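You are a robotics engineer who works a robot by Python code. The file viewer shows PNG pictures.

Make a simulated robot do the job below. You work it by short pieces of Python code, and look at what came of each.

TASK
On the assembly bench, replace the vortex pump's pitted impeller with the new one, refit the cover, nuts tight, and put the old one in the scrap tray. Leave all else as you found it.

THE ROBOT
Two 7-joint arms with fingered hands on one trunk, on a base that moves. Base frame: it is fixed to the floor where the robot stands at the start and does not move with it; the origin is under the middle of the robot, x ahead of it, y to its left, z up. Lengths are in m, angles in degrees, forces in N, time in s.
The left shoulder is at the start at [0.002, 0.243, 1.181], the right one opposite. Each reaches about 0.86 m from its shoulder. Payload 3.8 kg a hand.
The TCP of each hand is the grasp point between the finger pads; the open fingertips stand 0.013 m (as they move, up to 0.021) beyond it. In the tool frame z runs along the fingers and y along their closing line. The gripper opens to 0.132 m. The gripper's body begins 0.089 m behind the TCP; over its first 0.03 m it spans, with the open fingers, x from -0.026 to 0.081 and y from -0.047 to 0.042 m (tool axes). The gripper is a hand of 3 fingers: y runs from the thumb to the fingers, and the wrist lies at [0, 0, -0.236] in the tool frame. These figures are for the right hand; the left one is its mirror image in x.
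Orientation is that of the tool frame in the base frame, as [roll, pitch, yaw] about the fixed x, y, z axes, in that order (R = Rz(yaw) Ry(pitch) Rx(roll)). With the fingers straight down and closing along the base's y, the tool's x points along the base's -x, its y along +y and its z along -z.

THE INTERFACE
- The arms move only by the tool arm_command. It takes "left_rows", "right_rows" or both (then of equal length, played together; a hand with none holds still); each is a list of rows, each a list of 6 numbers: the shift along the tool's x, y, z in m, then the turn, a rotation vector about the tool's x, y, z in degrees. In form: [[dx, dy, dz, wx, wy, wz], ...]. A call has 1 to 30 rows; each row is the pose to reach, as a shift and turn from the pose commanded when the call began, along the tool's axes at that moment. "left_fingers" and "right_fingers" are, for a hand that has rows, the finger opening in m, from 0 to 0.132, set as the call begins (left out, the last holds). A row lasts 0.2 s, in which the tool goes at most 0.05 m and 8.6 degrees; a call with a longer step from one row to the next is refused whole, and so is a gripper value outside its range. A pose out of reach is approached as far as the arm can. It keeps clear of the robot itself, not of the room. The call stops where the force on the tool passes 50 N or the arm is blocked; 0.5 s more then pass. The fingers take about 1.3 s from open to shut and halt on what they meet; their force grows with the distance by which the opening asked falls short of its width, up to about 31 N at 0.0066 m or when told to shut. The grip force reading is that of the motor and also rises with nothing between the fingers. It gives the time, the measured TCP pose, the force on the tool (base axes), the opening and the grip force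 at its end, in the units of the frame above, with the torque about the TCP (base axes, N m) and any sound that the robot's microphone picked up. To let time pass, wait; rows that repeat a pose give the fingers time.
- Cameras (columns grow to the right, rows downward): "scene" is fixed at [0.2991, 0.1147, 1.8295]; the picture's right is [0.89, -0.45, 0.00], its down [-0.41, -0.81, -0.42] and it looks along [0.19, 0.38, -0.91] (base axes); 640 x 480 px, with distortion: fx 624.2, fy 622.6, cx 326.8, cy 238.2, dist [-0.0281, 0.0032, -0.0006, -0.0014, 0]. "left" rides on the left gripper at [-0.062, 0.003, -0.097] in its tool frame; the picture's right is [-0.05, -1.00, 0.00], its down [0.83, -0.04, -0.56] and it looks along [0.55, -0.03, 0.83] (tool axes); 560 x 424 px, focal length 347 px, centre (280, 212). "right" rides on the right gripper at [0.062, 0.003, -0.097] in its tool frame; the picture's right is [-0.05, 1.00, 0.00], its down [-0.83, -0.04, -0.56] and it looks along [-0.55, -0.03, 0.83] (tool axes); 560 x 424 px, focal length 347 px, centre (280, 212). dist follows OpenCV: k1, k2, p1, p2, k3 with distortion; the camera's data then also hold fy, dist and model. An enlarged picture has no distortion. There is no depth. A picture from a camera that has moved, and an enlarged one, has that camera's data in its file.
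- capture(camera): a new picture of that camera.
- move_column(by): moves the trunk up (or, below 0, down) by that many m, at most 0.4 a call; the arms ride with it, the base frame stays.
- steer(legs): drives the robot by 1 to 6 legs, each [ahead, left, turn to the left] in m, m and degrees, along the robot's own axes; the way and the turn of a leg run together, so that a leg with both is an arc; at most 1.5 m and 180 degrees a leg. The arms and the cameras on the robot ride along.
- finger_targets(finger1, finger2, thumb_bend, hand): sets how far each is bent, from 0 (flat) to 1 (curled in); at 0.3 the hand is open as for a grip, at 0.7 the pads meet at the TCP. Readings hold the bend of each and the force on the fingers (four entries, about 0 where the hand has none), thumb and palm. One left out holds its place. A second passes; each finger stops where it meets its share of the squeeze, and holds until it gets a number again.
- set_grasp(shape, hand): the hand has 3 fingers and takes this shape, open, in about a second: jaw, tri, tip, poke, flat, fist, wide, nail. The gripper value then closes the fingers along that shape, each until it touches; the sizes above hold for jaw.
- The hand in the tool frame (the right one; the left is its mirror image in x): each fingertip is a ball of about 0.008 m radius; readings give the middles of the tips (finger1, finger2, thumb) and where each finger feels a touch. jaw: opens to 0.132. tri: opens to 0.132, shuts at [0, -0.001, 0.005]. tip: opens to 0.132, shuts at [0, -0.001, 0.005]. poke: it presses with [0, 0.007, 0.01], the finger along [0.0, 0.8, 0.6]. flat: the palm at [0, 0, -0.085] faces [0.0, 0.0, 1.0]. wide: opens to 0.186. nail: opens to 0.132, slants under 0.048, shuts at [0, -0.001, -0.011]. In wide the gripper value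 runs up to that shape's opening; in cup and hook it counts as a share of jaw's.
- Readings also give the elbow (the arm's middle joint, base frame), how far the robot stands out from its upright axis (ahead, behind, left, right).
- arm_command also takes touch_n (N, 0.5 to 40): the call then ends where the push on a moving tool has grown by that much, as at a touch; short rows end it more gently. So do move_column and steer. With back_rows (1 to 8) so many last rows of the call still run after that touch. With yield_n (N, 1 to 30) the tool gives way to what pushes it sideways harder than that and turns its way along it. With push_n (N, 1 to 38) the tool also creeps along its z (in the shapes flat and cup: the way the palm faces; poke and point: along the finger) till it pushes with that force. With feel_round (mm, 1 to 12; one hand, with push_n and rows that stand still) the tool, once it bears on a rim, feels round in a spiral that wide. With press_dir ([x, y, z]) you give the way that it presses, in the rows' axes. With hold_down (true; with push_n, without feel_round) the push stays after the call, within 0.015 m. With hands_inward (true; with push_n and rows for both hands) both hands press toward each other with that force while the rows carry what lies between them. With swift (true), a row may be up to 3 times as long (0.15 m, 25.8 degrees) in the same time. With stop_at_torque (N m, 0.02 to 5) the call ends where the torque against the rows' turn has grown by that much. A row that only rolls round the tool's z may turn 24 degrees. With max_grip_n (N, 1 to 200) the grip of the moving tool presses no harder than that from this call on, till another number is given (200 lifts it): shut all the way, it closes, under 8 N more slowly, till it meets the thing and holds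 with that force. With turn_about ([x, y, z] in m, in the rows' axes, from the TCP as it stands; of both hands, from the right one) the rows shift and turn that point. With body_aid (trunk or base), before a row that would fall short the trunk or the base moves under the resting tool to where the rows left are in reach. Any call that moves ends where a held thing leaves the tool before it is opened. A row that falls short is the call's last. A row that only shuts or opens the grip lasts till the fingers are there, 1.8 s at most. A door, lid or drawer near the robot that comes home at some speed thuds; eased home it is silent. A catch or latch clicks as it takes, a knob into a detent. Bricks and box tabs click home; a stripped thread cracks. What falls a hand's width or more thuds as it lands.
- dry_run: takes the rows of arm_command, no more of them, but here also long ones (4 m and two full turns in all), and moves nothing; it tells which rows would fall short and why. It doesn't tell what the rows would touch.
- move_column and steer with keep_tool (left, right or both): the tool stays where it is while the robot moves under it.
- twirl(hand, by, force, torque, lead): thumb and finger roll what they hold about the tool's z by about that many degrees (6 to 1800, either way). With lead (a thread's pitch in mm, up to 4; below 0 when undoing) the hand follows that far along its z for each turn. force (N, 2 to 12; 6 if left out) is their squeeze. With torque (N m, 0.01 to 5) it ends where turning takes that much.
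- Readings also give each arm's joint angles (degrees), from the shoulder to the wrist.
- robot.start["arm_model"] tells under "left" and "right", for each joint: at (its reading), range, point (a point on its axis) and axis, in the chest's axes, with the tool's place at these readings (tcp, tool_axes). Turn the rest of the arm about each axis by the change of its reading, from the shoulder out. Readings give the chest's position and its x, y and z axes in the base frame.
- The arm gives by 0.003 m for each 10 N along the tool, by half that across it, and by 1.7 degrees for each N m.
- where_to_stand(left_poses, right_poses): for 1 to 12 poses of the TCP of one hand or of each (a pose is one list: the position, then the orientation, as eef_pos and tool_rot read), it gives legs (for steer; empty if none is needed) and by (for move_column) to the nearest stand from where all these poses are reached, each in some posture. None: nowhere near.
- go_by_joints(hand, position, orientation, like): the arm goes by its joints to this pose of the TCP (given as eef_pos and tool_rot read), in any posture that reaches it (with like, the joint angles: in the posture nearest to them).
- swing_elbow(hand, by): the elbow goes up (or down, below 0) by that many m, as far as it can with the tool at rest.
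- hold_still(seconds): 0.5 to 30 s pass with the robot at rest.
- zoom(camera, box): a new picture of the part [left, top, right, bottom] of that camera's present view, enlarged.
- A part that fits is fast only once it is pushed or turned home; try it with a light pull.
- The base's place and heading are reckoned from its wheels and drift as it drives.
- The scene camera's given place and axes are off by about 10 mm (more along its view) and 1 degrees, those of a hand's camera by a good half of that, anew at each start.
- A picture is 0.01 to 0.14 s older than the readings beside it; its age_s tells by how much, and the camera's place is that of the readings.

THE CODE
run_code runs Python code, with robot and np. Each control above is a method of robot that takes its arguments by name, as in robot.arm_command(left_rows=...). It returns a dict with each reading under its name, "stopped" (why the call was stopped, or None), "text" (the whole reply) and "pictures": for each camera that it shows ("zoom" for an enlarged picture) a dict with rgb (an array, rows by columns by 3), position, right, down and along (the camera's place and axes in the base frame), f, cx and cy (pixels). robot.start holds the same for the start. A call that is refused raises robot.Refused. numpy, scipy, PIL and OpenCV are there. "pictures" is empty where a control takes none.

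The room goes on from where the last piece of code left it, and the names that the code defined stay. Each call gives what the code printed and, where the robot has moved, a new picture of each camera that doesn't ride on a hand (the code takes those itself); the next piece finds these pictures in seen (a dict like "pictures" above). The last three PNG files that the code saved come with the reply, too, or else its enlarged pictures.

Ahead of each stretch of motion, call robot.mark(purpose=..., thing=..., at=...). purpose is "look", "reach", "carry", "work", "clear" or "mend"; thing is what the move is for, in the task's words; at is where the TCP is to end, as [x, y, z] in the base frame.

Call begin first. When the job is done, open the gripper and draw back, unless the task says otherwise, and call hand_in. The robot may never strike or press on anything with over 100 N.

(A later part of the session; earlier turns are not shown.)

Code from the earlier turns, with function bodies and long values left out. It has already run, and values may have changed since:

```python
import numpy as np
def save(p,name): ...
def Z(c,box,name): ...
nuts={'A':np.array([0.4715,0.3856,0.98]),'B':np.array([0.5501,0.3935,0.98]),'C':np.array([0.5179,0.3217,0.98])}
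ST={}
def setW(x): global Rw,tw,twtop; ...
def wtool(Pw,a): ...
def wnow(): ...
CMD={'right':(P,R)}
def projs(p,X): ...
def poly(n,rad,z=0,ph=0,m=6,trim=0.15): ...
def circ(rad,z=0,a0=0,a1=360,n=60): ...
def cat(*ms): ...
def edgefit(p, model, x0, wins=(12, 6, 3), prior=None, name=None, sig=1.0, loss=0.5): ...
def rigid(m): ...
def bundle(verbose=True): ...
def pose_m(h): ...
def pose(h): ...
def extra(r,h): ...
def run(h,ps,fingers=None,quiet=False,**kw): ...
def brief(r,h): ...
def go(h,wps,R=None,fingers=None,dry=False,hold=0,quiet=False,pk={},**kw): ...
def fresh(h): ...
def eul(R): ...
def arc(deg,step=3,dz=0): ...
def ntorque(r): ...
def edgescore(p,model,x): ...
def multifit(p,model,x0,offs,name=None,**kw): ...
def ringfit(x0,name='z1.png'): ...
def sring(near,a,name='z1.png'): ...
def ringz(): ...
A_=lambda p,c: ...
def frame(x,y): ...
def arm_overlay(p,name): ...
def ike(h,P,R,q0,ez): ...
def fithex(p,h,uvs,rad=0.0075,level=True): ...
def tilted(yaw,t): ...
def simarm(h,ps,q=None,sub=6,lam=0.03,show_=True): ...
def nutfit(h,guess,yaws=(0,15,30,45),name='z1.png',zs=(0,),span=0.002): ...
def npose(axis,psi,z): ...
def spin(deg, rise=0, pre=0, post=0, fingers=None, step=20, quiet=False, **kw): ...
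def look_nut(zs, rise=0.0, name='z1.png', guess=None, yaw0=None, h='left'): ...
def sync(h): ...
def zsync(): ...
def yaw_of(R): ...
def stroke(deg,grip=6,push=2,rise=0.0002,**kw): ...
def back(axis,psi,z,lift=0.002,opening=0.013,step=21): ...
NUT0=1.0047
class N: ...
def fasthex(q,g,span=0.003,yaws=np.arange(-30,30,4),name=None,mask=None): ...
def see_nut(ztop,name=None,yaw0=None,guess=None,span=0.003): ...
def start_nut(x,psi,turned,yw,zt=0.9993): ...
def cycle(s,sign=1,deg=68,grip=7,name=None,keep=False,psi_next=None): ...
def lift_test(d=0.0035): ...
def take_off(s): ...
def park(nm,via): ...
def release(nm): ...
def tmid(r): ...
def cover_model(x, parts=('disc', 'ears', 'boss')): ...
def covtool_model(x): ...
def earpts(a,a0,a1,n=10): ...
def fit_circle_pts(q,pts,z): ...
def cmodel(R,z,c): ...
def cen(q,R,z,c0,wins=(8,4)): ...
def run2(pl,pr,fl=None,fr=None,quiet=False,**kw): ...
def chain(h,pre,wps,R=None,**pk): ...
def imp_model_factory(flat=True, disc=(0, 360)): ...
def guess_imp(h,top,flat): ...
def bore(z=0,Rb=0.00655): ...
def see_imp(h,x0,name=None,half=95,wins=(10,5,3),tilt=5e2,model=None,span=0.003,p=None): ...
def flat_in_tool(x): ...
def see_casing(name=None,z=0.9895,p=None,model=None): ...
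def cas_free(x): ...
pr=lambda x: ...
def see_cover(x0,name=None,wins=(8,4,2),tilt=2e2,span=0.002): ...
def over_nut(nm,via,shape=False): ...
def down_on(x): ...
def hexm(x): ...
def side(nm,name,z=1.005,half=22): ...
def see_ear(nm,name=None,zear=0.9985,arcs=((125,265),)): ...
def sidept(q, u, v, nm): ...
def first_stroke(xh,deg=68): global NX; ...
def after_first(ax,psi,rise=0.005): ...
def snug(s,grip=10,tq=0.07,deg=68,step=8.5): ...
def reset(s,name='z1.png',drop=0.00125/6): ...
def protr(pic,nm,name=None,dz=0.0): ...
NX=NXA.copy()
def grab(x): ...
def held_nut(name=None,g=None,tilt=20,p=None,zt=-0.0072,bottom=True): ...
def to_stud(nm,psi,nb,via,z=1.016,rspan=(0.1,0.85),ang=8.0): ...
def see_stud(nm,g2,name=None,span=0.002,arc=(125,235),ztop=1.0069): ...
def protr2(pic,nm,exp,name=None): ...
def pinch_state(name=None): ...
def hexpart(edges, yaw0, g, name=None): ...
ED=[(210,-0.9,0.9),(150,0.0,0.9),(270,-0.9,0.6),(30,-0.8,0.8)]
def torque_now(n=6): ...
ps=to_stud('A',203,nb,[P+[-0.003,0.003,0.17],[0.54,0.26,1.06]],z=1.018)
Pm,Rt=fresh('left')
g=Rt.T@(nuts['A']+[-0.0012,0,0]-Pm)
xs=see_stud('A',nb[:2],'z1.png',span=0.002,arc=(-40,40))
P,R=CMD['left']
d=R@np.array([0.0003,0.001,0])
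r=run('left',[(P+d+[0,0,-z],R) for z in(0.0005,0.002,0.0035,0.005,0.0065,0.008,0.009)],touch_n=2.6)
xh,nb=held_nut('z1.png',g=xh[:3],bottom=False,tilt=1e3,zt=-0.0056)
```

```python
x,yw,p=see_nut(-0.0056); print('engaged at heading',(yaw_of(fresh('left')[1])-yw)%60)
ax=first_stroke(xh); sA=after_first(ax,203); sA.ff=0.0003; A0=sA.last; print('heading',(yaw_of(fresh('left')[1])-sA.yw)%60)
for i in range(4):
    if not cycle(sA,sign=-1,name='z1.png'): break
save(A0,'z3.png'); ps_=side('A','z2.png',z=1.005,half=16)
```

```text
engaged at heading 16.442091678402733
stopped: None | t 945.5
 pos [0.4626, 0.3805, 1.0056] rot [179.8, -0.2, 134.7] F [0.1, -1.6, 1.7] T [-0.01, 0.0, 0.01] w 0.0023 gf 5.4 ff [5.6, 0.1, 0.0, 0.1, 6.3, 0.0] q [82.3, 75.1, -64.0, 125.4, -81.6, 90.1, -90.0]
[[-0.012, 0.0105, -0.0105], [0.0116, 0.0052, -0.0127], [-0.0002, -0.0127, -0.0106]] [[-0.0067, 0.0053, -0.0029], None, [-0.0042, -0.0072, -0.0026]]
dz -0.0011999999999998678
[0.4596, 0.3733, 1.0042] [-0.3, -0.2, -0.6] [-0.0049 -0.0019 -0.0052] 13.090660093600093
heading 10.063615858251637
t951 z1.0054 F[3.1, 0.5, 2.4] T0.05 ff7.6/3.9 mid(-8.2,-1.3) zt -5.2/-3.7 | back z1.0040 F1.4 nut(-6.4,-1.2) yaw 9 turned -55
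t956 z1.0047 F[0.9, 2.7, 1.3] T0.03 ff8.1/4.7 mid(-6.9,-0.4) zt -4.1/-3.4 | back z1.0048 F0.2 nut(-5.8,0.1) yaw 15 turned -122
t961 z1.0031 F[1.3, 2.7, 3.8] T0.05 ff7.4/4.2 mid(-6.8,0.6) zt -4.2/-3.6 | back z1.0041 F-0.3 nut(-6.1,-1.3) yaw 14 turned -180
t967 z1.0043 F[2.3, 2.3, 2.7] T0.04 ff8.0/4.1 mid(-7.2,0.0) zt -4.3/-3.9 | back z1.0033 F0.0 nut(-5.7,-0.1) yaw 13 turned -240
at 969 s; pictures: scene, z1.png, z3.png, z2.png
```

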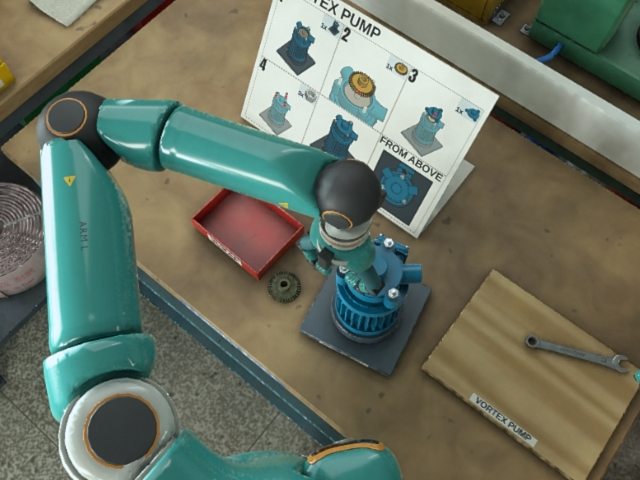

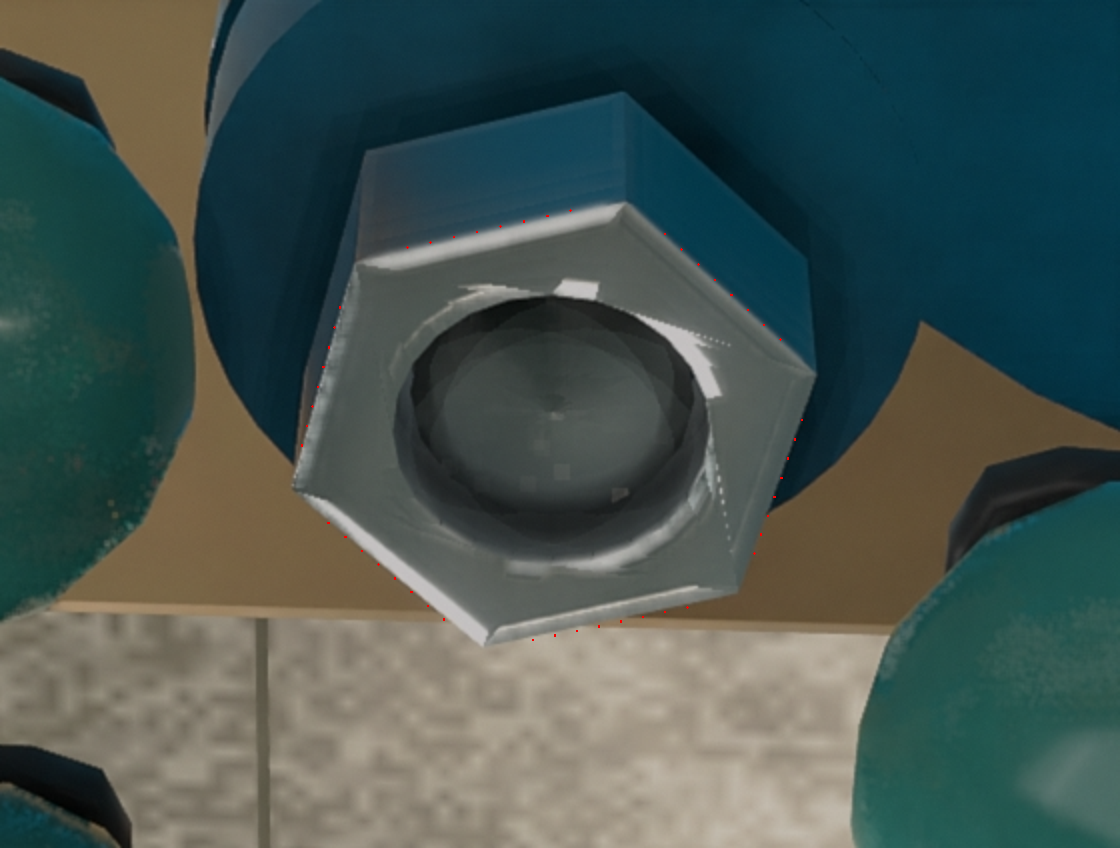

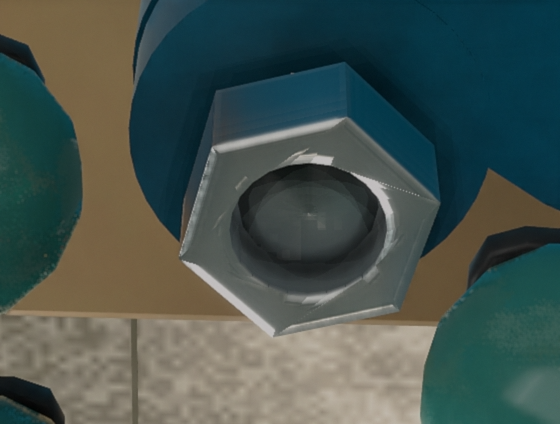

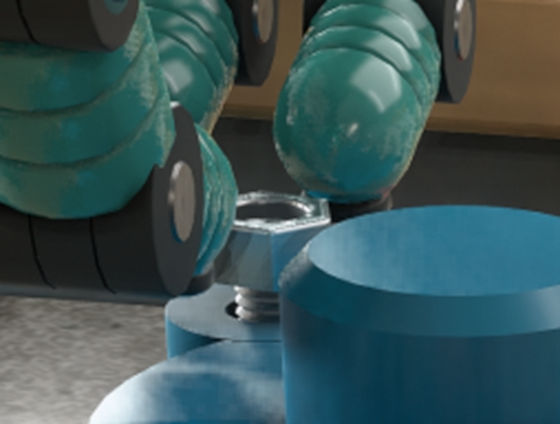

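```python
sA.ff=0.0
for i in range(16):
    if not cycle(sA,sign=-1,name=None): break
protr2(sA.last,'A',0.0015,'z1.png'); print(sA.rise)
```

```text
t972 z1.0025 F[1.7, 2.9, 2.9] T0.04 ff8.3/4.1 mid(-6.5,-1.0) zt -3.9/-3.8 | back z1.0033 F0.0 nut(-6.6,-0.1) yaw 16 turned -303
t978 z1.0035 F[-0.1, 3.0, 0.2] T0.01 ff5.4/3.9 mid(-6.9,0.5) zt -3.4/-3.6 | back z1.0028 F-0.2 nut(-5.9,-0.8) yaw 15 turned -362
t983 z1.0015 F[2.0, 1.9, 0.0] T0.03 ff6.5/3.5 mid(-6.2,-0.3) zt -3.5/-4.2 | back z1.0021 F0.2 nut(-6.1,0.5) yaw 17 turned -424
t987 z1.0025 F[1.1, 3.1, 2.6] T0.04 ff7.1/3.9 mid(-6.2,0.9) zt -4.3/-3.9 | back z1.0021 F0.4 nut(-6.9,0.1) yaw 16 turned -483
t992 z1.0006 F[-1.2, 3.3, 0.0] T0.06 ff5.9/4.5 mid(-6.7,0.5) zt -4.5/-2.9 | back z1.0012 F-0.6 nut(-5.9,0.4) yaw 15 turned -542
t997 z1.0011 F[0.4, -0.6, 1.3] T0.05 ff6.0/5.1 mid(-6.7,0.8) zt -3.8/-4.2 | back z1.0019 F-0.2 nut(-5.6,-1.2) yaw 18 turned -605
t1002 z1.0029 F[2.3, 2.1, -0.1] T0.04 ff7.7/3.9 mid(-7.1,-0.4) zt -2.8/-3.9 | back z1.0016 F-1.0 nut(-6.6,0.3) yaw 11 turned -658
t1006 z1.0027 F[-0.7, 0.8, 3.0] T0.03 ff6.5/5.6 mid(-6.9,-0.2) zt -4.3/-3.6 | back z1.0007 F-0.9 nut(-6.8,-0.9) yaw 15 turned -722
t1011 z1.0016 F[1.9, 1.3, -0.1] T0.02 ff6.9/3.9 mid(-6.4,0.1) zt -4.3/-3.3 | back z1.0014 F0.1 nut(-6.6,-1.0) yaw 17 turned -784
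t1016 z1.0014 F[1.3, 3.1, 2.2] T0.04 ff7.3/4.3 mid(-6.9,-0.7) zt -3.0/-4.2 | back z1.0011 F-1.4 nut(-5.9,-0.9) yaw 17 turned -844
t1021 z1.0019 F[2.0, 2.4, 3.0] T0.03 ff7.6/4.3 mid(-7.1,0.1) zt -5.3/-4.1 | back z1.0014 F-0.7 nut(-6.3,0.2) yaw 12 turned -899
t1026 z1.0011 F[-0.8, 3.6, 2.2] T0.02 ff7.1/4.7 mid(-6.8,-0.1) zt -3.9/-3.5 | back z1.0002 F-1.4 nut(-5.6,-0.2) yaw 16 turned -963
t1030 z1.0014 F[0.9, 3.3, -0.3] T0.03 ff5.8/3.2 mid(-6.9,0.5) zt -4.4/-3.8 | back z1.0002 F-0.6 nut(-6.4,-0.1) yaw 17 turned -1024
t1034 z1.0010 F[2.0, 1.8, 2.4] T0.01 ff6.8/4.1 mid(-6.4,0.2) zt -2.9/-3.7 | back z1.0003 F0.5 nut(-5.9,-0.6) yaw 17 turned -1084
t1039 z1.0012 F[1.5, 2.5, 1.2] T0.06 ff6.7/3.5 mid(-7.2,0.6) zt -4.5/-3.8 | back z1.0002 F-1.0 nut(-6.0,-0.3) yaw 14 turned -1141
t1044 z1.0025 F[0.8, 1.6, 3.2] T0.01 ff7.6/4.9 mid(-6.2,0.5) zt -3.5/-3.2 | back z0.9998 F0.2 nut(-6.7,0.9) yaw 16 turned -1203
A nut [0.4654 0.3737 1.0054] corner 6.9 e 0.37 | stud rim over nut 1.48 mm (home 2.25), e 0.23
0.0008333333333333348
at 1046 s; pictures: scene, z1.png
```

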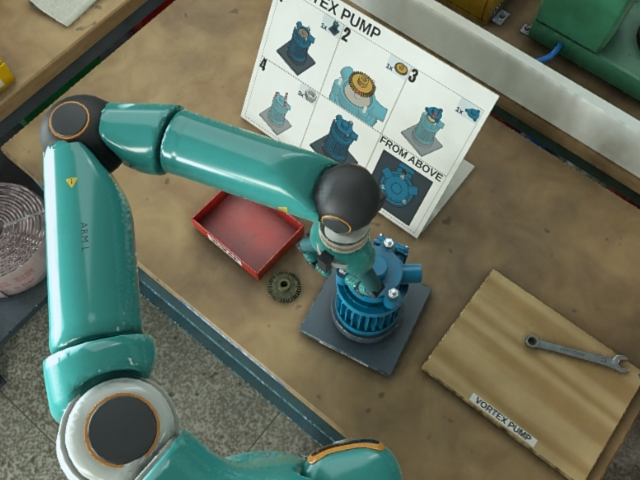

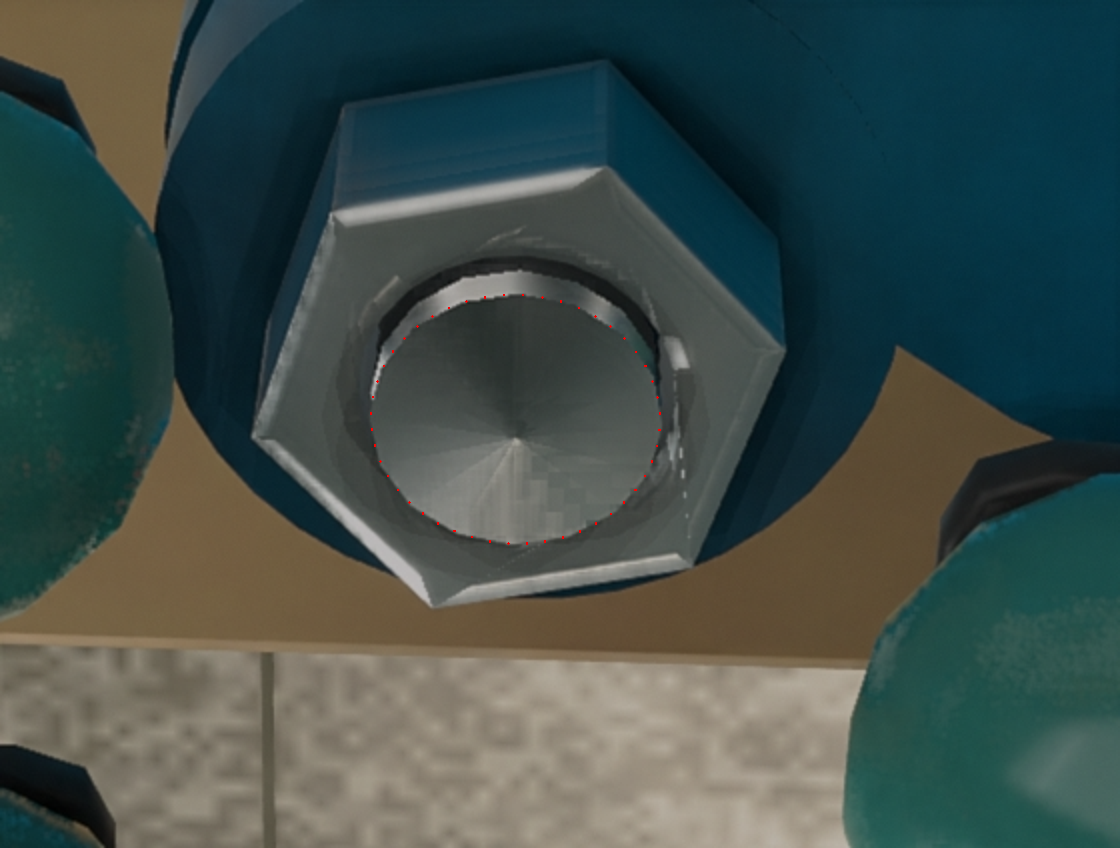

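```python
sA.zt=0.9985; sA.z-=0.0005
for i in range(3):
    if not cycle(sA,sign=-1,name=None): break
    protr2(sA.last,'A',0.0017+0.0002*i,'z1.png')
```

```text
t1049 z1.0011 F[2.1, 1.6, 2.3] T0.02 ff7.3/4.1 mid(-7.0,1.1) zt -5.7/-4.5 | back z0.9985 F0.3 nut(-6.2,-1.3) yaw 13 turned -1260
A nut [0.4649 0.3746 1.0052] corner 10.4 e 0.03 | stud rim over nut 1.67 mm (home 2.25), e 0.18
t1054 z0.9992 F[0.8, 4.3, 2.1] T0.05 ff7.2/3.9 mid(-7.5,-0.5) zt -4.5/-3.9 | back z0.9998 F-0.1 nut(-6.4,0.5) yaw 15 turned -1321
A nut [0.4644 0.3748 1.005 ] corner 8.7 e 0.19 | stud rim over nut 1.89 mm (home 2.25), e 0.24
t1060 z1.0006 F[0.2, 2.0, 0.6] T0.03 ff7.0/4.5 mid(-6.6,0.2) zt -3.9/-4.1 | back z1.0005 F-0.5 nut(-6.9,-0.9) yaw 17 turned -1384
A nut [0.4658 0.3747 1.0048] corner 6.2 e 0.73 | stud rim over nut 2.10 mm (home 2.25), e 0.24
at 1062 s; pictures: scene, z1.png
```

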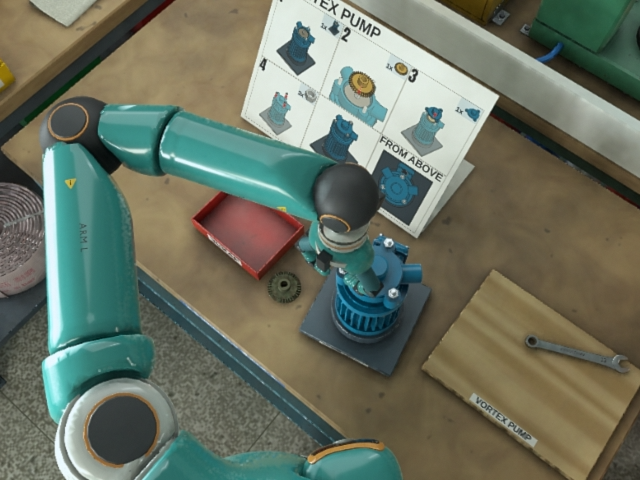

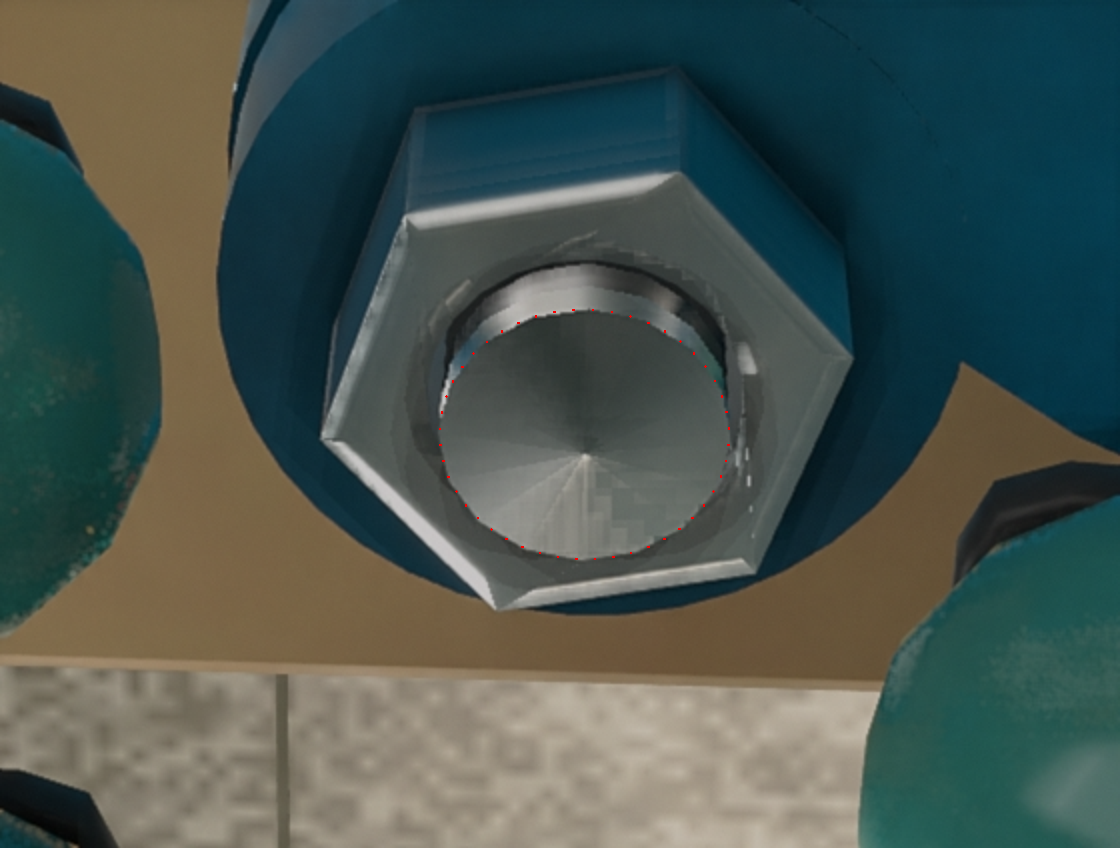

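```python
sA.zt=0.998; sA.z-=0.0012
r=snug(sA,grip=24,tq=0.17,deg=66,step=6); pinch_state('z3.png')
x,yw,p=see_nut(pose_m('left')[0][2]-NUT0); x4=hexpart(ED,yw,x,'z1.png'); torque_now(3)
```

```text
t1066 z0.9997 F[-2.3, 1.4, 5.3] T[-0.01, -0.06, -0.02] ff[18.3, 0.0, 0.0, 0.0, 20.7, 0.1] hand turned -65.7 None [[-0.0066, 0.0073, -0.0016], None, [-0.0024, -0.0061, -0.004]]
  > left_mean force [-1.98, 2.2, 4.85]
  pinch [-0.0079  0.0009 -0.005 ] yaw 14.7 heading 2.4 T axis -0.025 F [-1.98  2.2   4.85] ff [18.3, 0.0, 0.0, 0.0, 20.7, 0.1]
  hex [-0.0072  0.0008 -0.0041] yaw 16.1 heading 1.1 e 0.29
  T [0.01 0.05 0.03] axis mean 0.029 F [-1.8  2.2  4.7]
at 1068 s; pictures: scene, z3.png, z1.png
```

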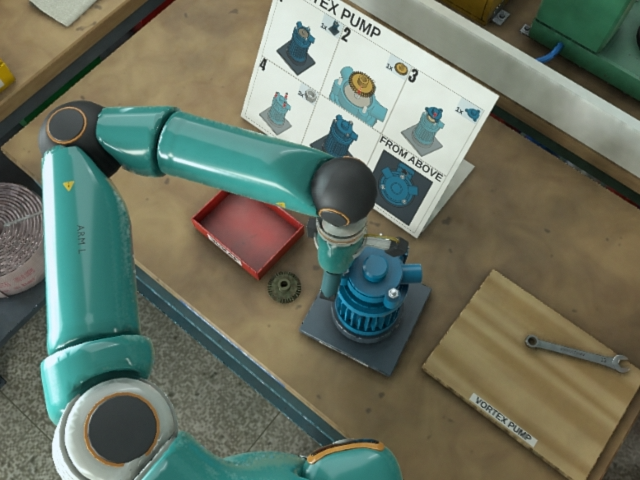

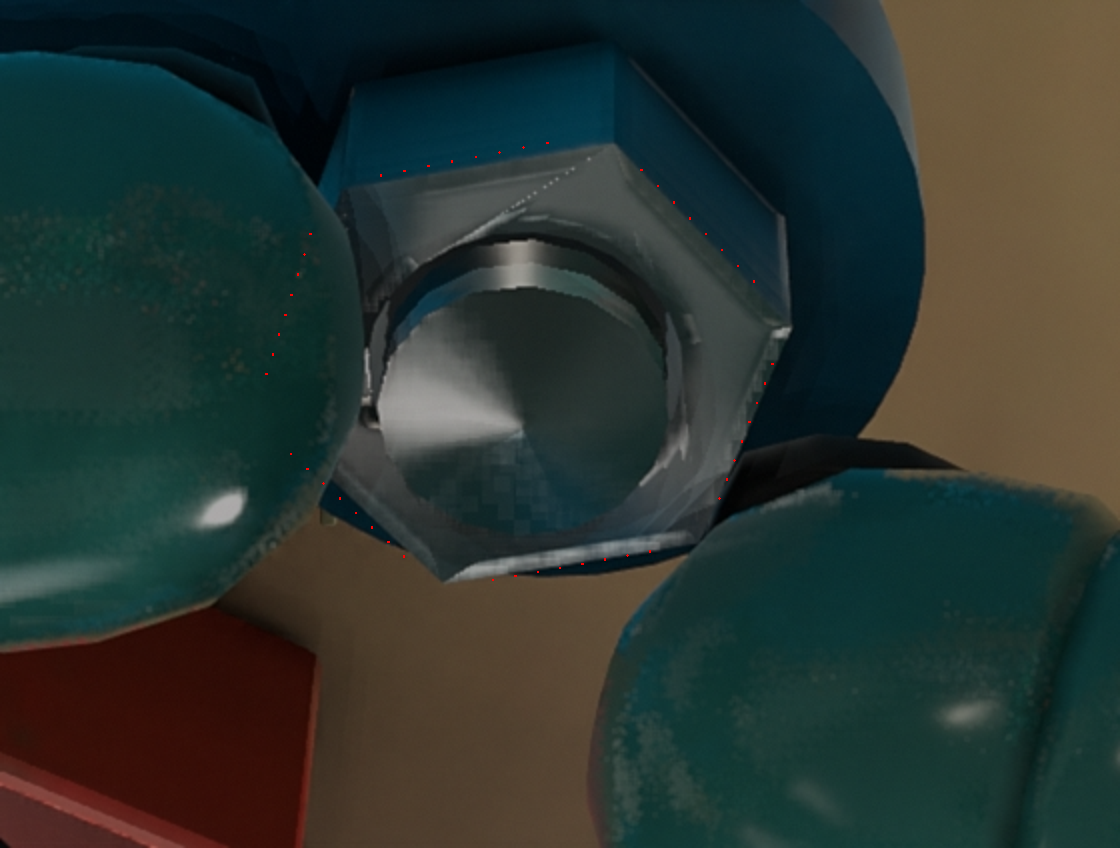

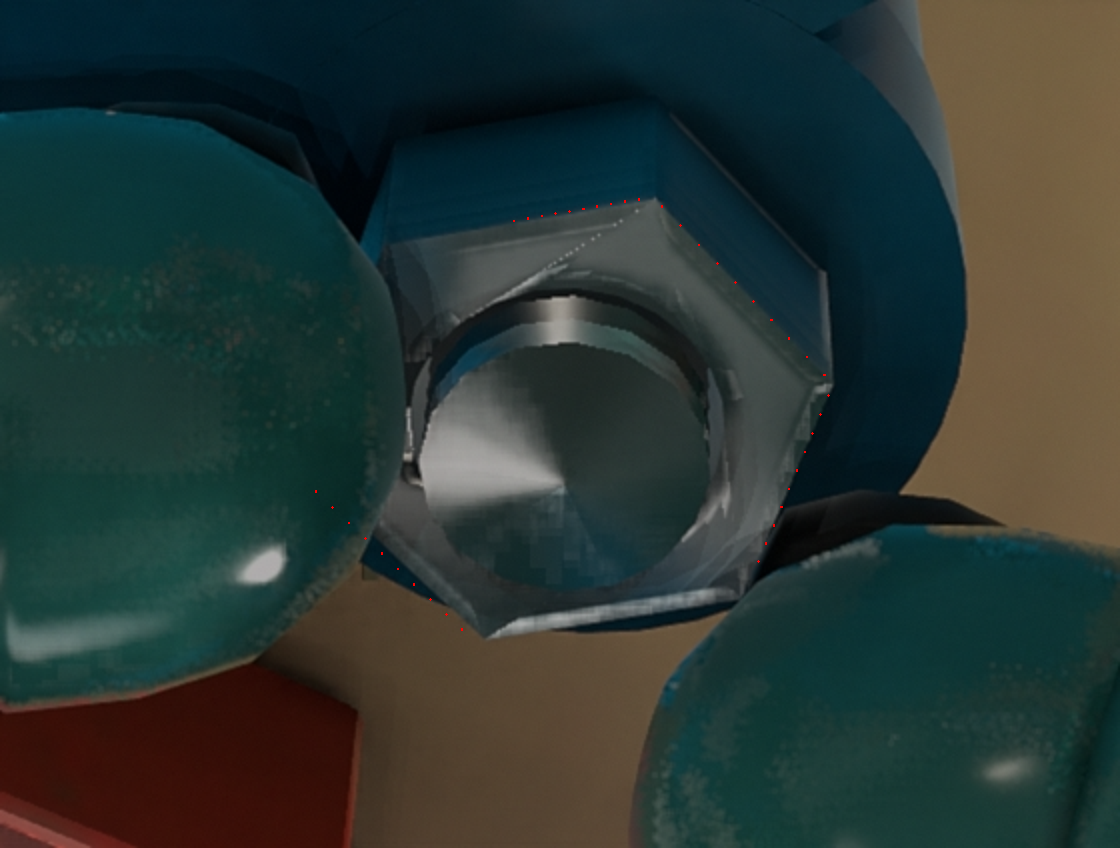

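```python
reset(sA,None,drop=0.0005); protr2(sA.last,'A',0.0023)
def rd(name=None,n=2):
    x,yw,p=see_nut(pose_m('left')[0][2]-NUT0); x4=hexpart(ED,yw,x,name); return torque_now(n)
r=snug(sA,grip=29,tq=0.17,deg=40,step=6); T=rd('z1.png',2)
```

```text
back z0.9963 F0.5 nut(-5.9,-0.7) yaw 21.9 corner heading 1.2 (found at 35.4)
A nut [0.4639 0.3753 1.0046] corner 1.2 e 0.13 | stud rim over nut 2.25 mm (home 2.25), e 0.20
t1075 z0.9988 F[-1.0, -1.7, 4.8] T[-0.08, -0.05, -0.06] ff[38.8, 0.0, 0.0, 0.0, 23.6, 0.0] hand turned -39.8 None [[-0.0094, 0.0073, -0.0047], None, [-0.002, -0.0011, -0.0049]]
  > left_mean force [-1.65, -2.69, 3.7]
  hex [-0.007   0.0016 -0.0057] yaw 4.9 heading 38.3 e 0.21
  T [-0.05 -0.05] axis mean -0.040 F [-1.5 -1.2  4.9]
at 1076 s; pictures: scene, z1.png
```

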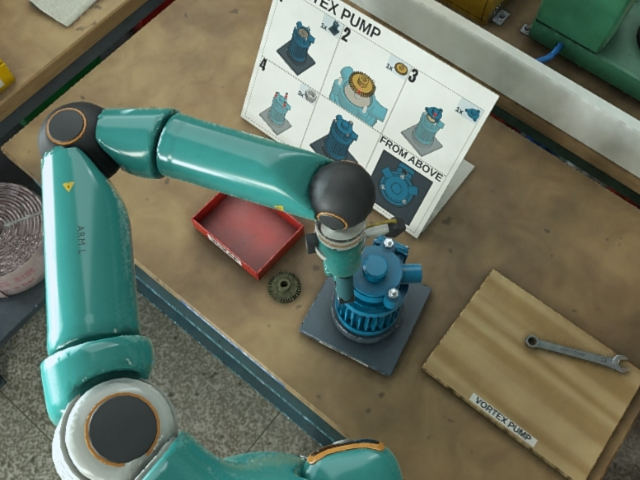

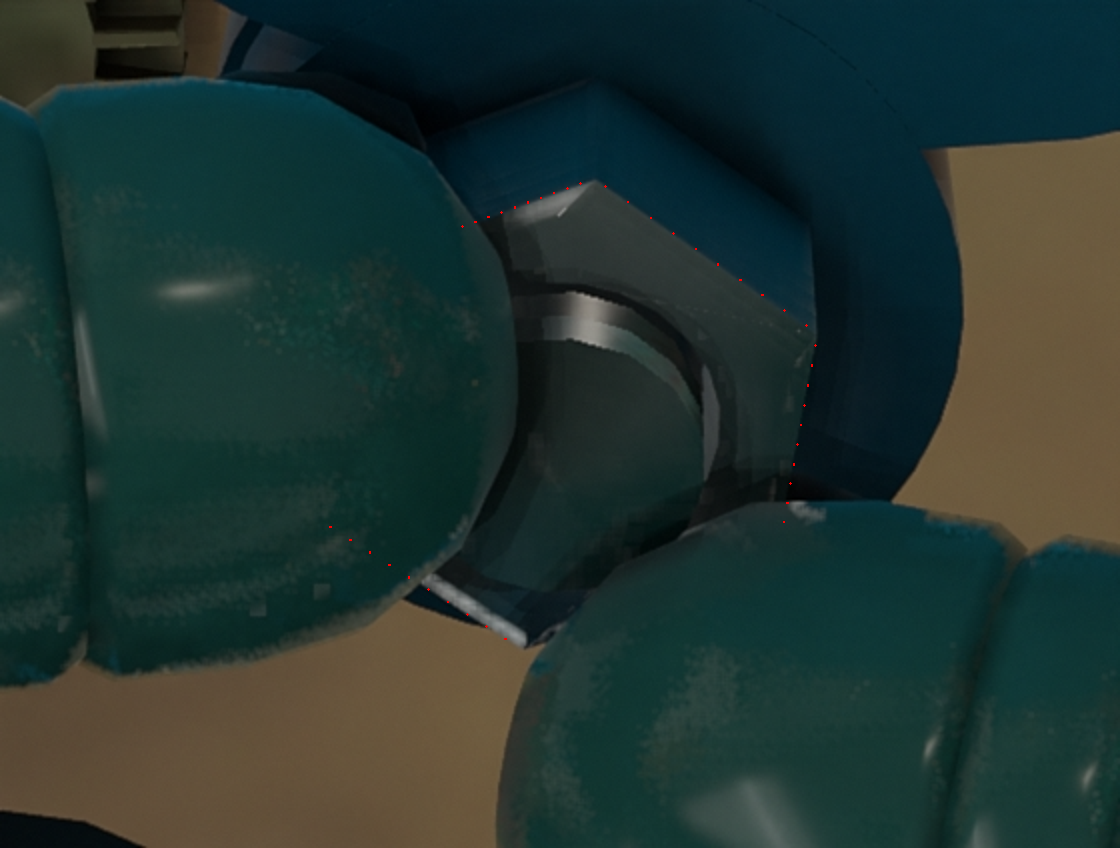

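```python
robot.mark(purpose='mend',thing='nut',at=list(map(float,CMD['left'][0])))
sA.psi=178
reset(sA,None,drop=0.0); protr2(sA.last,'A',0.0023,'z1.png'); print(ST['left_fingertips'],ST['left_finger forces'],CMD['left'][0]); ps_=side('A','z2.png',z=1.002,half=14)
```

```text
back z0.9974 F-0.1 nut(-6.2,1.2) yaw 20.2 corner heading 38.0 (found at 35.4)
A nut [0.4647 0.3751 1.0046] corner 38.2 e 0.30 | stud rim over nut 2.23 mm (home 2.25), e 0.18
[[-0.0117, 0.0178, -0.0113], [0.0126, 0.0171, -0.0112], [0.0001, -0.0174, -0.0118]] [0.0, 0.0, 0.0, 0.1, 0.0, 0.0] [0.4599 0.3738 0.9967]
at 1078 s; pictures: scene, z1.png, z2.png
```

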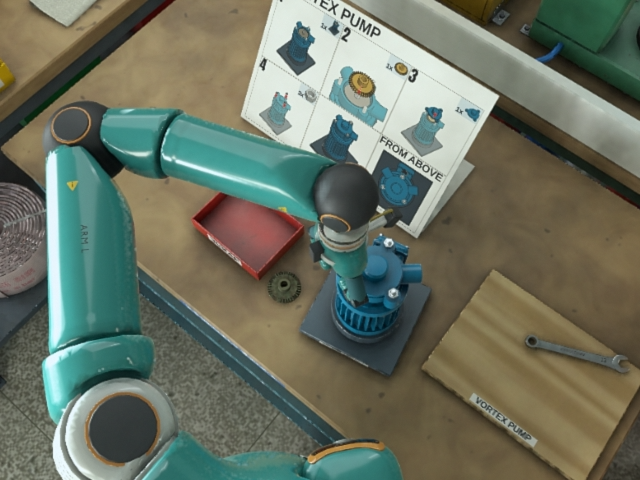

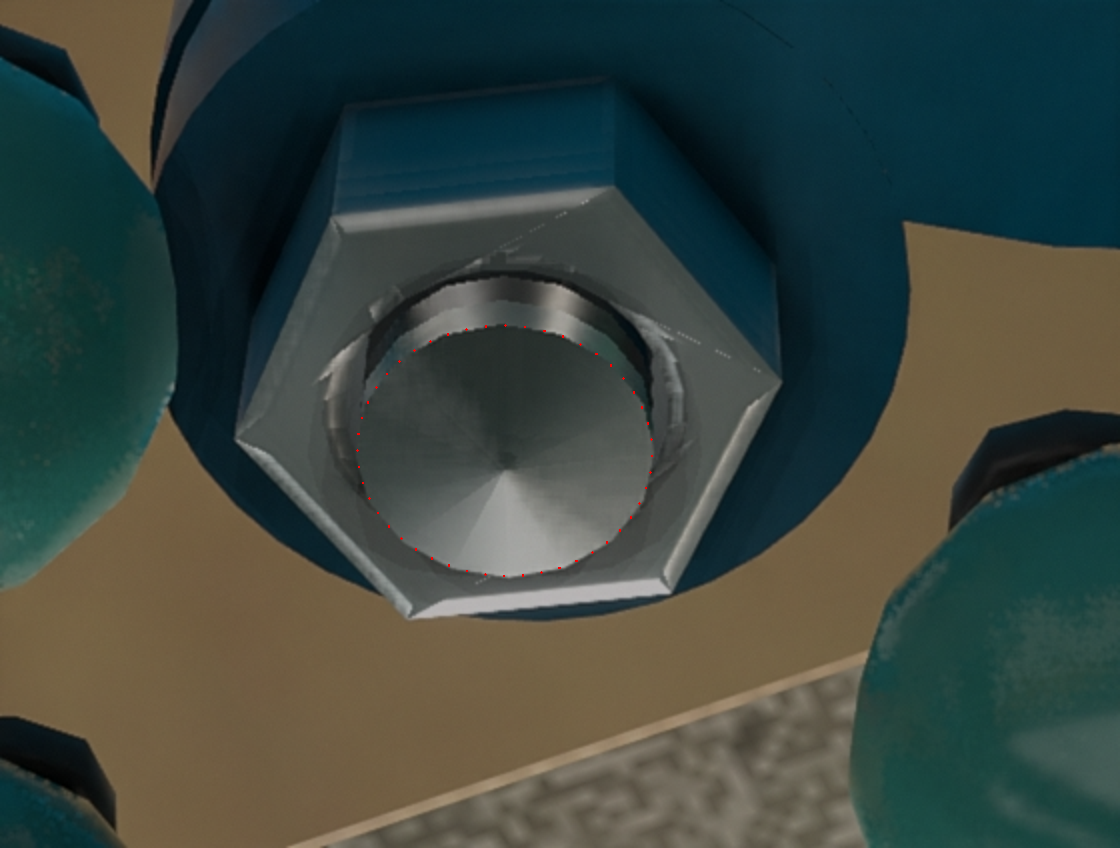

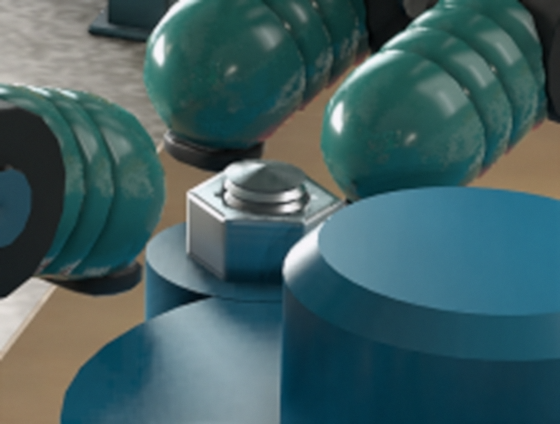

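```python
robot.mark(purpose='work',thing='nut',at=list(map(float,CMD['left'][0])))
P,R=CMD['left']; P2=P+R@np.array([0,0.0012,0.001])
r=run('left',[(P2,R)]*4,fingers=0.0,max_grip_n=17,quiet=True); print(r['left_eef_pos'],r['left_wrist_force'],r['left_finger forces'],r.get('left_touch'))
r=spin(-20,rise=-0.0002,step=5,post=1,stop_at_torque=0.15,quiet=True); print(r['stopped'],r['left_eef_pos'],r['left_finger forces'],r.get('left_touch')); T=rd('z1.png',3)
```

```text
[0.46, 0.3747, 0.997] [0.2, -3.1, 0.6] [1.0, 0.0, 0.0, 0.0, 1.6, 0.0] [[-0.0087, 0.0064, -0.0037], None, [-0.0054, -0.0053, -0.0049]]
None [0.4589, 0.3742, 0.9971] [20.1, 0.1, 0.0, 0.0, 17.7, 0.1] [[-0.0107, 0.0082, -0.0064], None, [-0.0036, -0.0044, -0.0055]]
  hex [-0.0059  0.0028 -0.0067] yaw 5.8 heading 32.7 e 0.28
  T [0.13 0.11 0.15] axis mean 0.155 F [-1.1 -3.9  7.3]
at 1082 s; pictures: scene, z1.png
```

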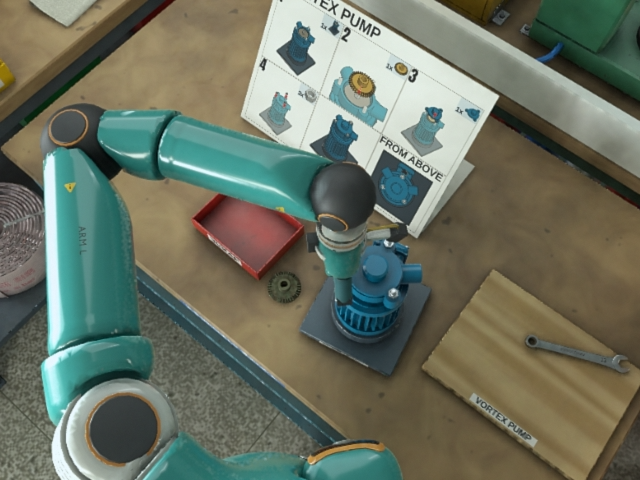

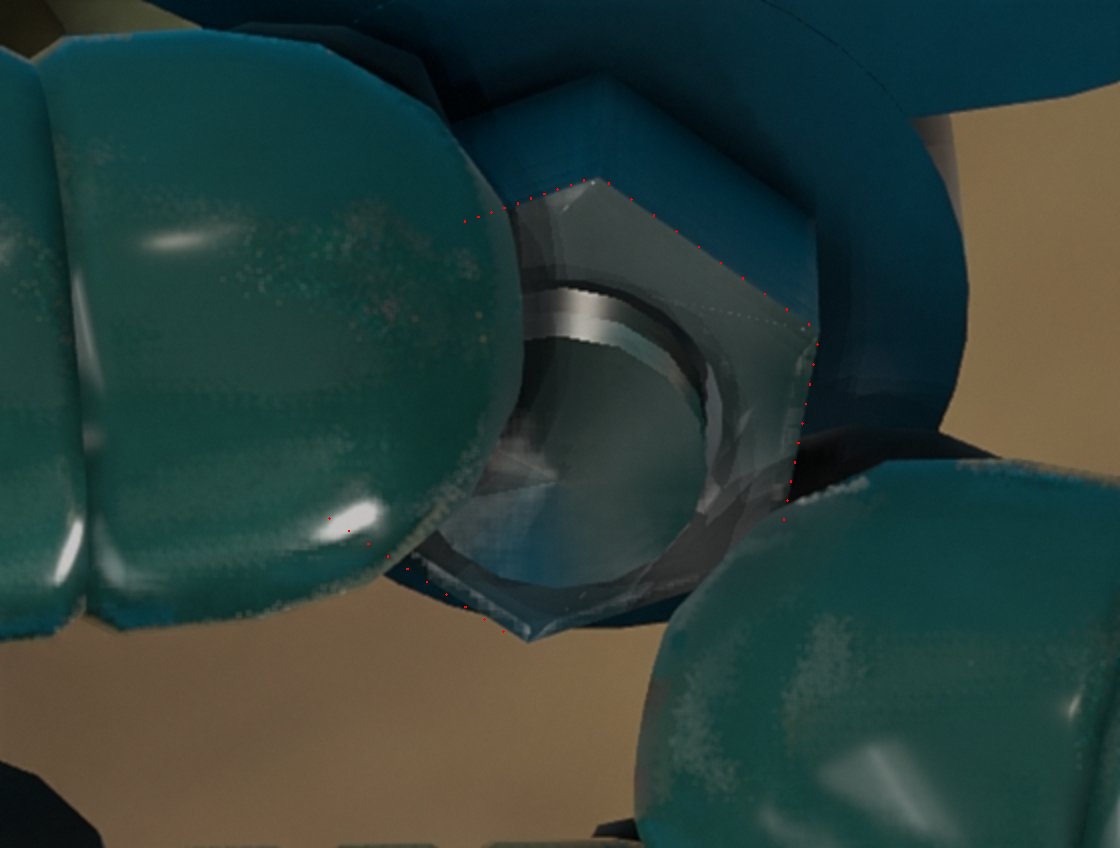

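```python
r=spin(-12,rise=-0.0005,step=3,post=1,fingers=0.0,max_grip_n=20,stop_at_torque=0.09,quiet=True); print(r['stopped'],r['left_eef_pos'],r['left_finger forces'],r.get('left_touch')); extra(r,'zz'); T=rd('z1.png',3); ps_=side('A','z2.png',z=1.002,half=14)
```

```text
None [0.4616, 0.3759, 0.9977] [16.8, 0.0, 0.0, 0.1, 18.8, 0.0] [[-0.0088, 0.0077, -0.0046], None, [-0.0026, -0.0034, -0.0063]]
  hex [-0.0047  0.0023 -0.007 ] yaw -9.1 heading 35.2 e 0.36
  T [0.08 0.07 0.03] axis mean 0.082 F [-0.  -4.3  4.3]
at 1085 s; pictures: scene, z1.png, z2.png
```

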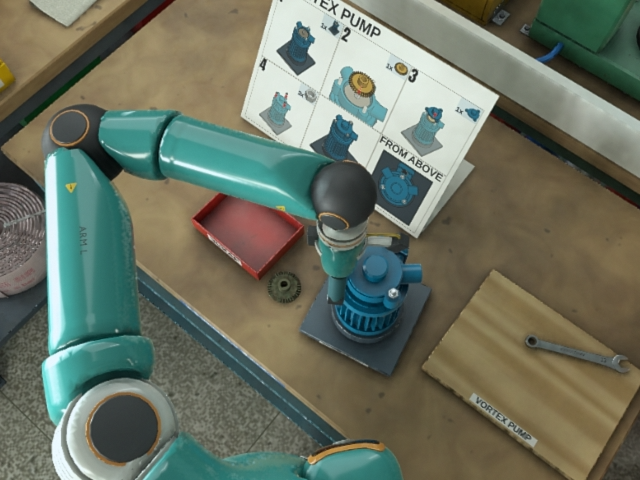

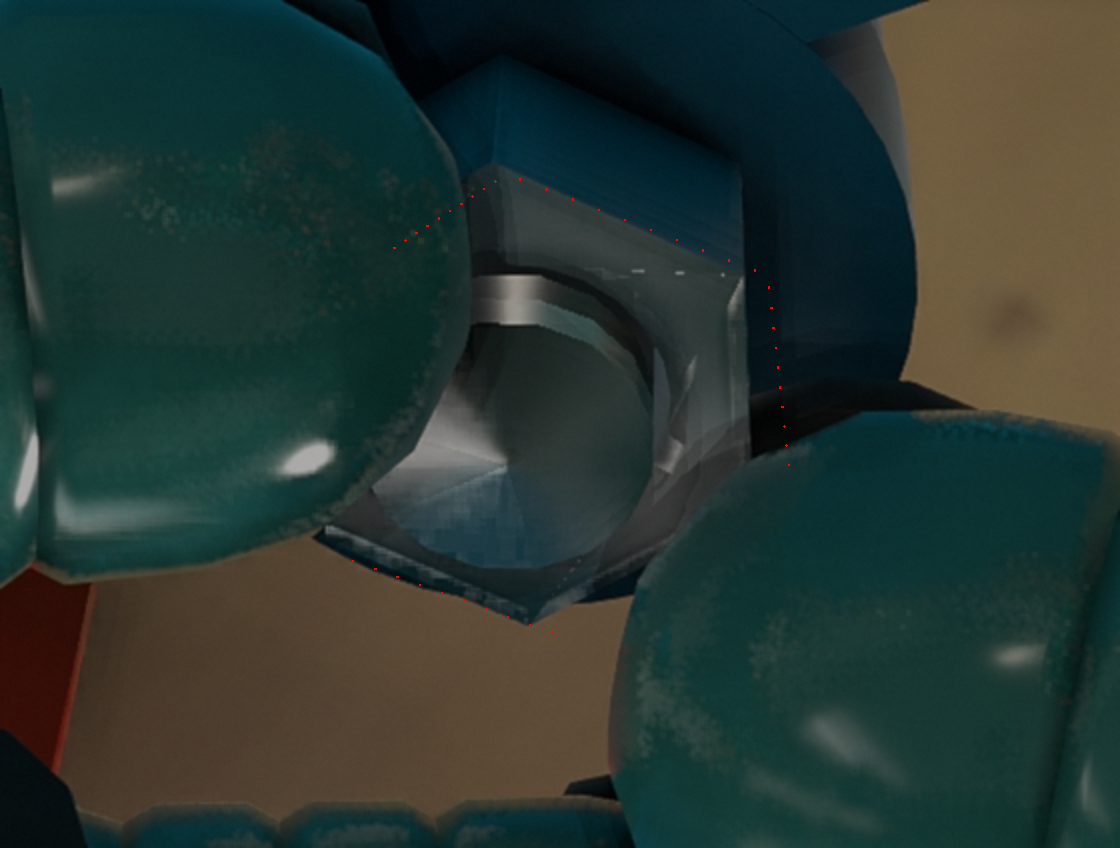

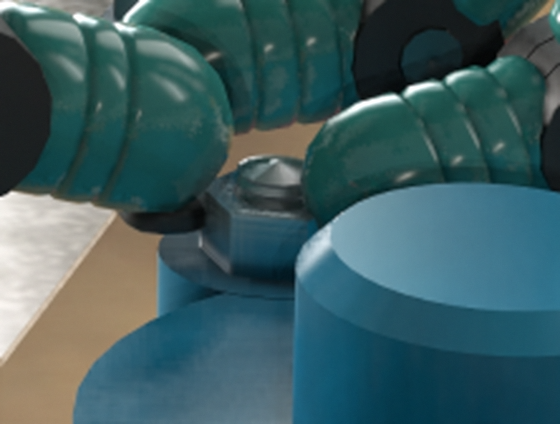

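```python
robot.mark(purpose='mend',thing='nut',at=list(map(float,CMD['left'][0])))
sA.psi=163; sA.z=CMD['left'][0][2]+0.0005
r=back(sA.axis,sA.psi,sA.z,lift=0.0005,opening=0.018,step=23)
def settle(s,name='z1.png'):
    zm=pose_m('left')[0][2]; x,yw,p=see_nut(zm-NUT0+0.0008); print('before',zm,x,yw,(yaw_of(fresh('left')[1])-yw)%60)
    P,R=CMD['left']; e=x-NX; e[2]=0; d=R@e*0.8
    r=run('left',[(P+d+[0,0,-z],R) for z in(0.0008,0.0016,0.0024,0.0032,0.004)],touch_n=2.6,quiet=True); print(r['stopped'] is not None,r['left_eef_pos'],r['left_wrist_force'],r['left_finger forces'],r.get('left_touch'))
    zm=r['left_eef_pos'][2]; x,yw,p=see_nut(zm-NUT0+0.0008,name=name); print('down',x,yw); return x,yw
x,yw=settle(sA); ps_=side('A','z2.png',z=1.002,half=14)
```

```text
before 0.9965 [-0.0053  0.0006 -0.0074] 10.716385704130921 32.59885015733005
False [0.4576, 0.377, 0.9935] [-0.3, 0.2, -0.8] [0.0, 0.0, 0.0, 0.1, 0.0, 0.0] None
down [-0.0066  0.0001 -0.0103] 10.59572994192596
at 1089 s; pictures: scene, z1.png, z2.png
```

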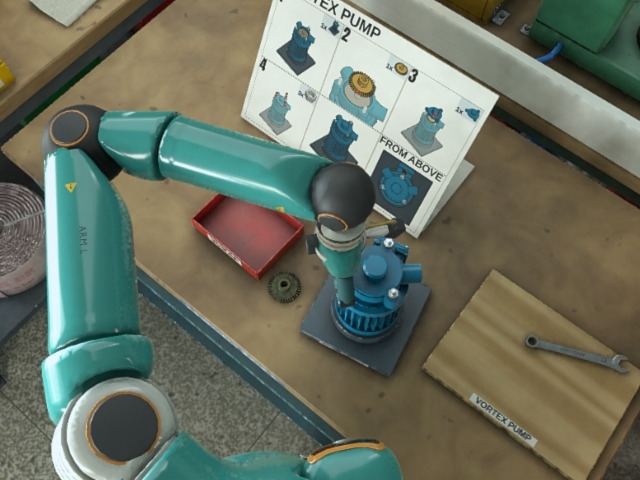

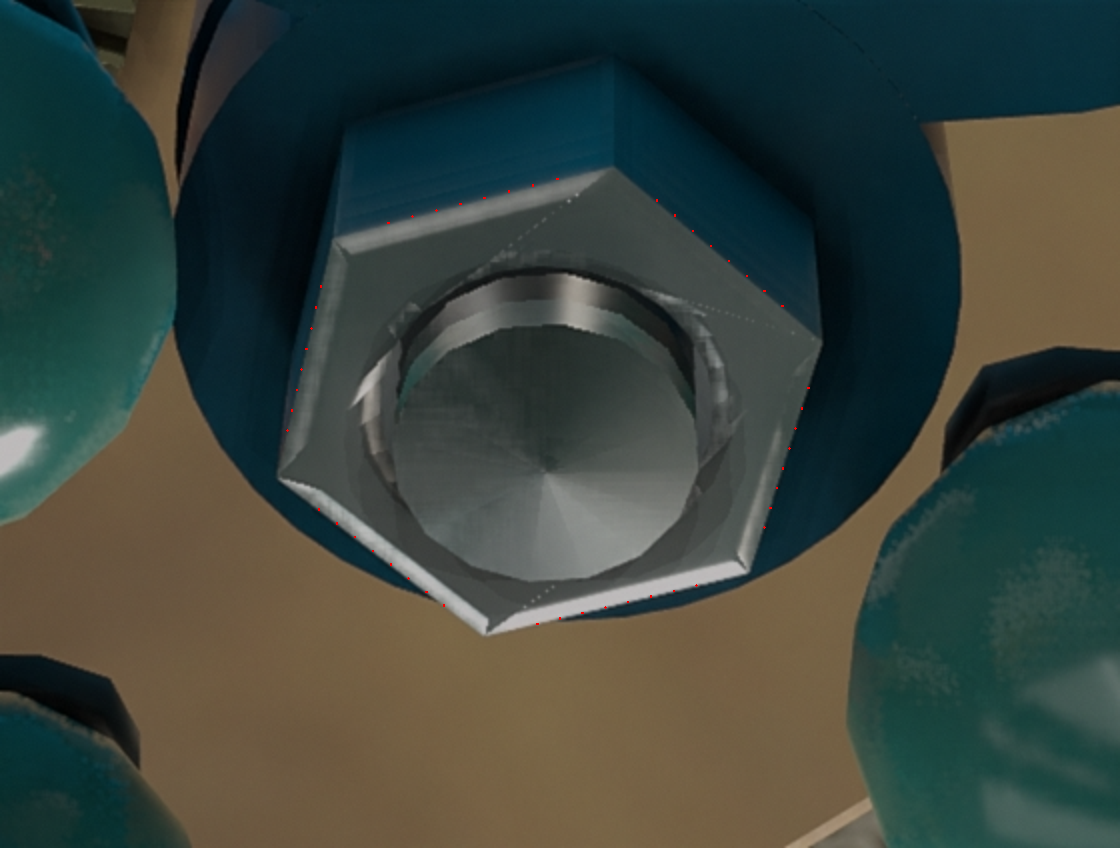

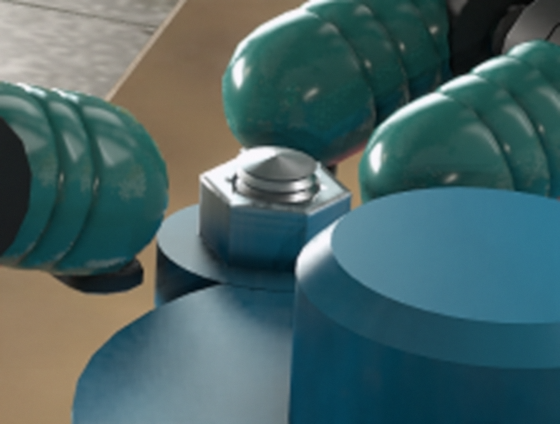

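```python
robot.mark(purpose='work',thing='nut',at=list(map(float,CMD['left'][0])))
P,R=CMD['left']; P2=P+R@np.array([0,0.0003,-0.0018])
r=run('left',[(P2,R)],quiet=True); print(r['left_eef_pos'])
r=run('left',[(P2,R)]*6,fingers=0.0,max_grip_n=24,quiet=True); print(r['left_eef_pos'],r['left_wrist_force'],r['left_ft_torque'],r['left_finger forces'],r.get('left_touch'),r['left_fingertips'])
x,yw,p=see_nut(pose_m('left')[0][2]-NUT0+0.0008); x4=hexpart(ED,yw,x,'z1.png'); ps_=side('A','z2.png',z=1.002,half=14)
```

```text
[0.4579, 0.3777, 0.9936]
[0.4585, 0.3771, 0.9974] [-3.4, -1.5, 5.7] [0.0, -0.03, 0.02] [13.7, 0.0, 0.1, 0.0, 20.0, 0.0] [[-0.0079, 0.0074, -0.0044], None, [-0.0034, -0.0061, -0.0052]] [[-0.0125, 0.012, -0.0111], [0.0116, -0.0023, -0.0145], [-0.0002, -0.0117, -0.0129]]
  hex [-0.0069  0.0007 -0.0068] yaw 10.6 heading 32.4 e 0.13
at 1091 s; pictures: scene, z1.png, z2.png
```

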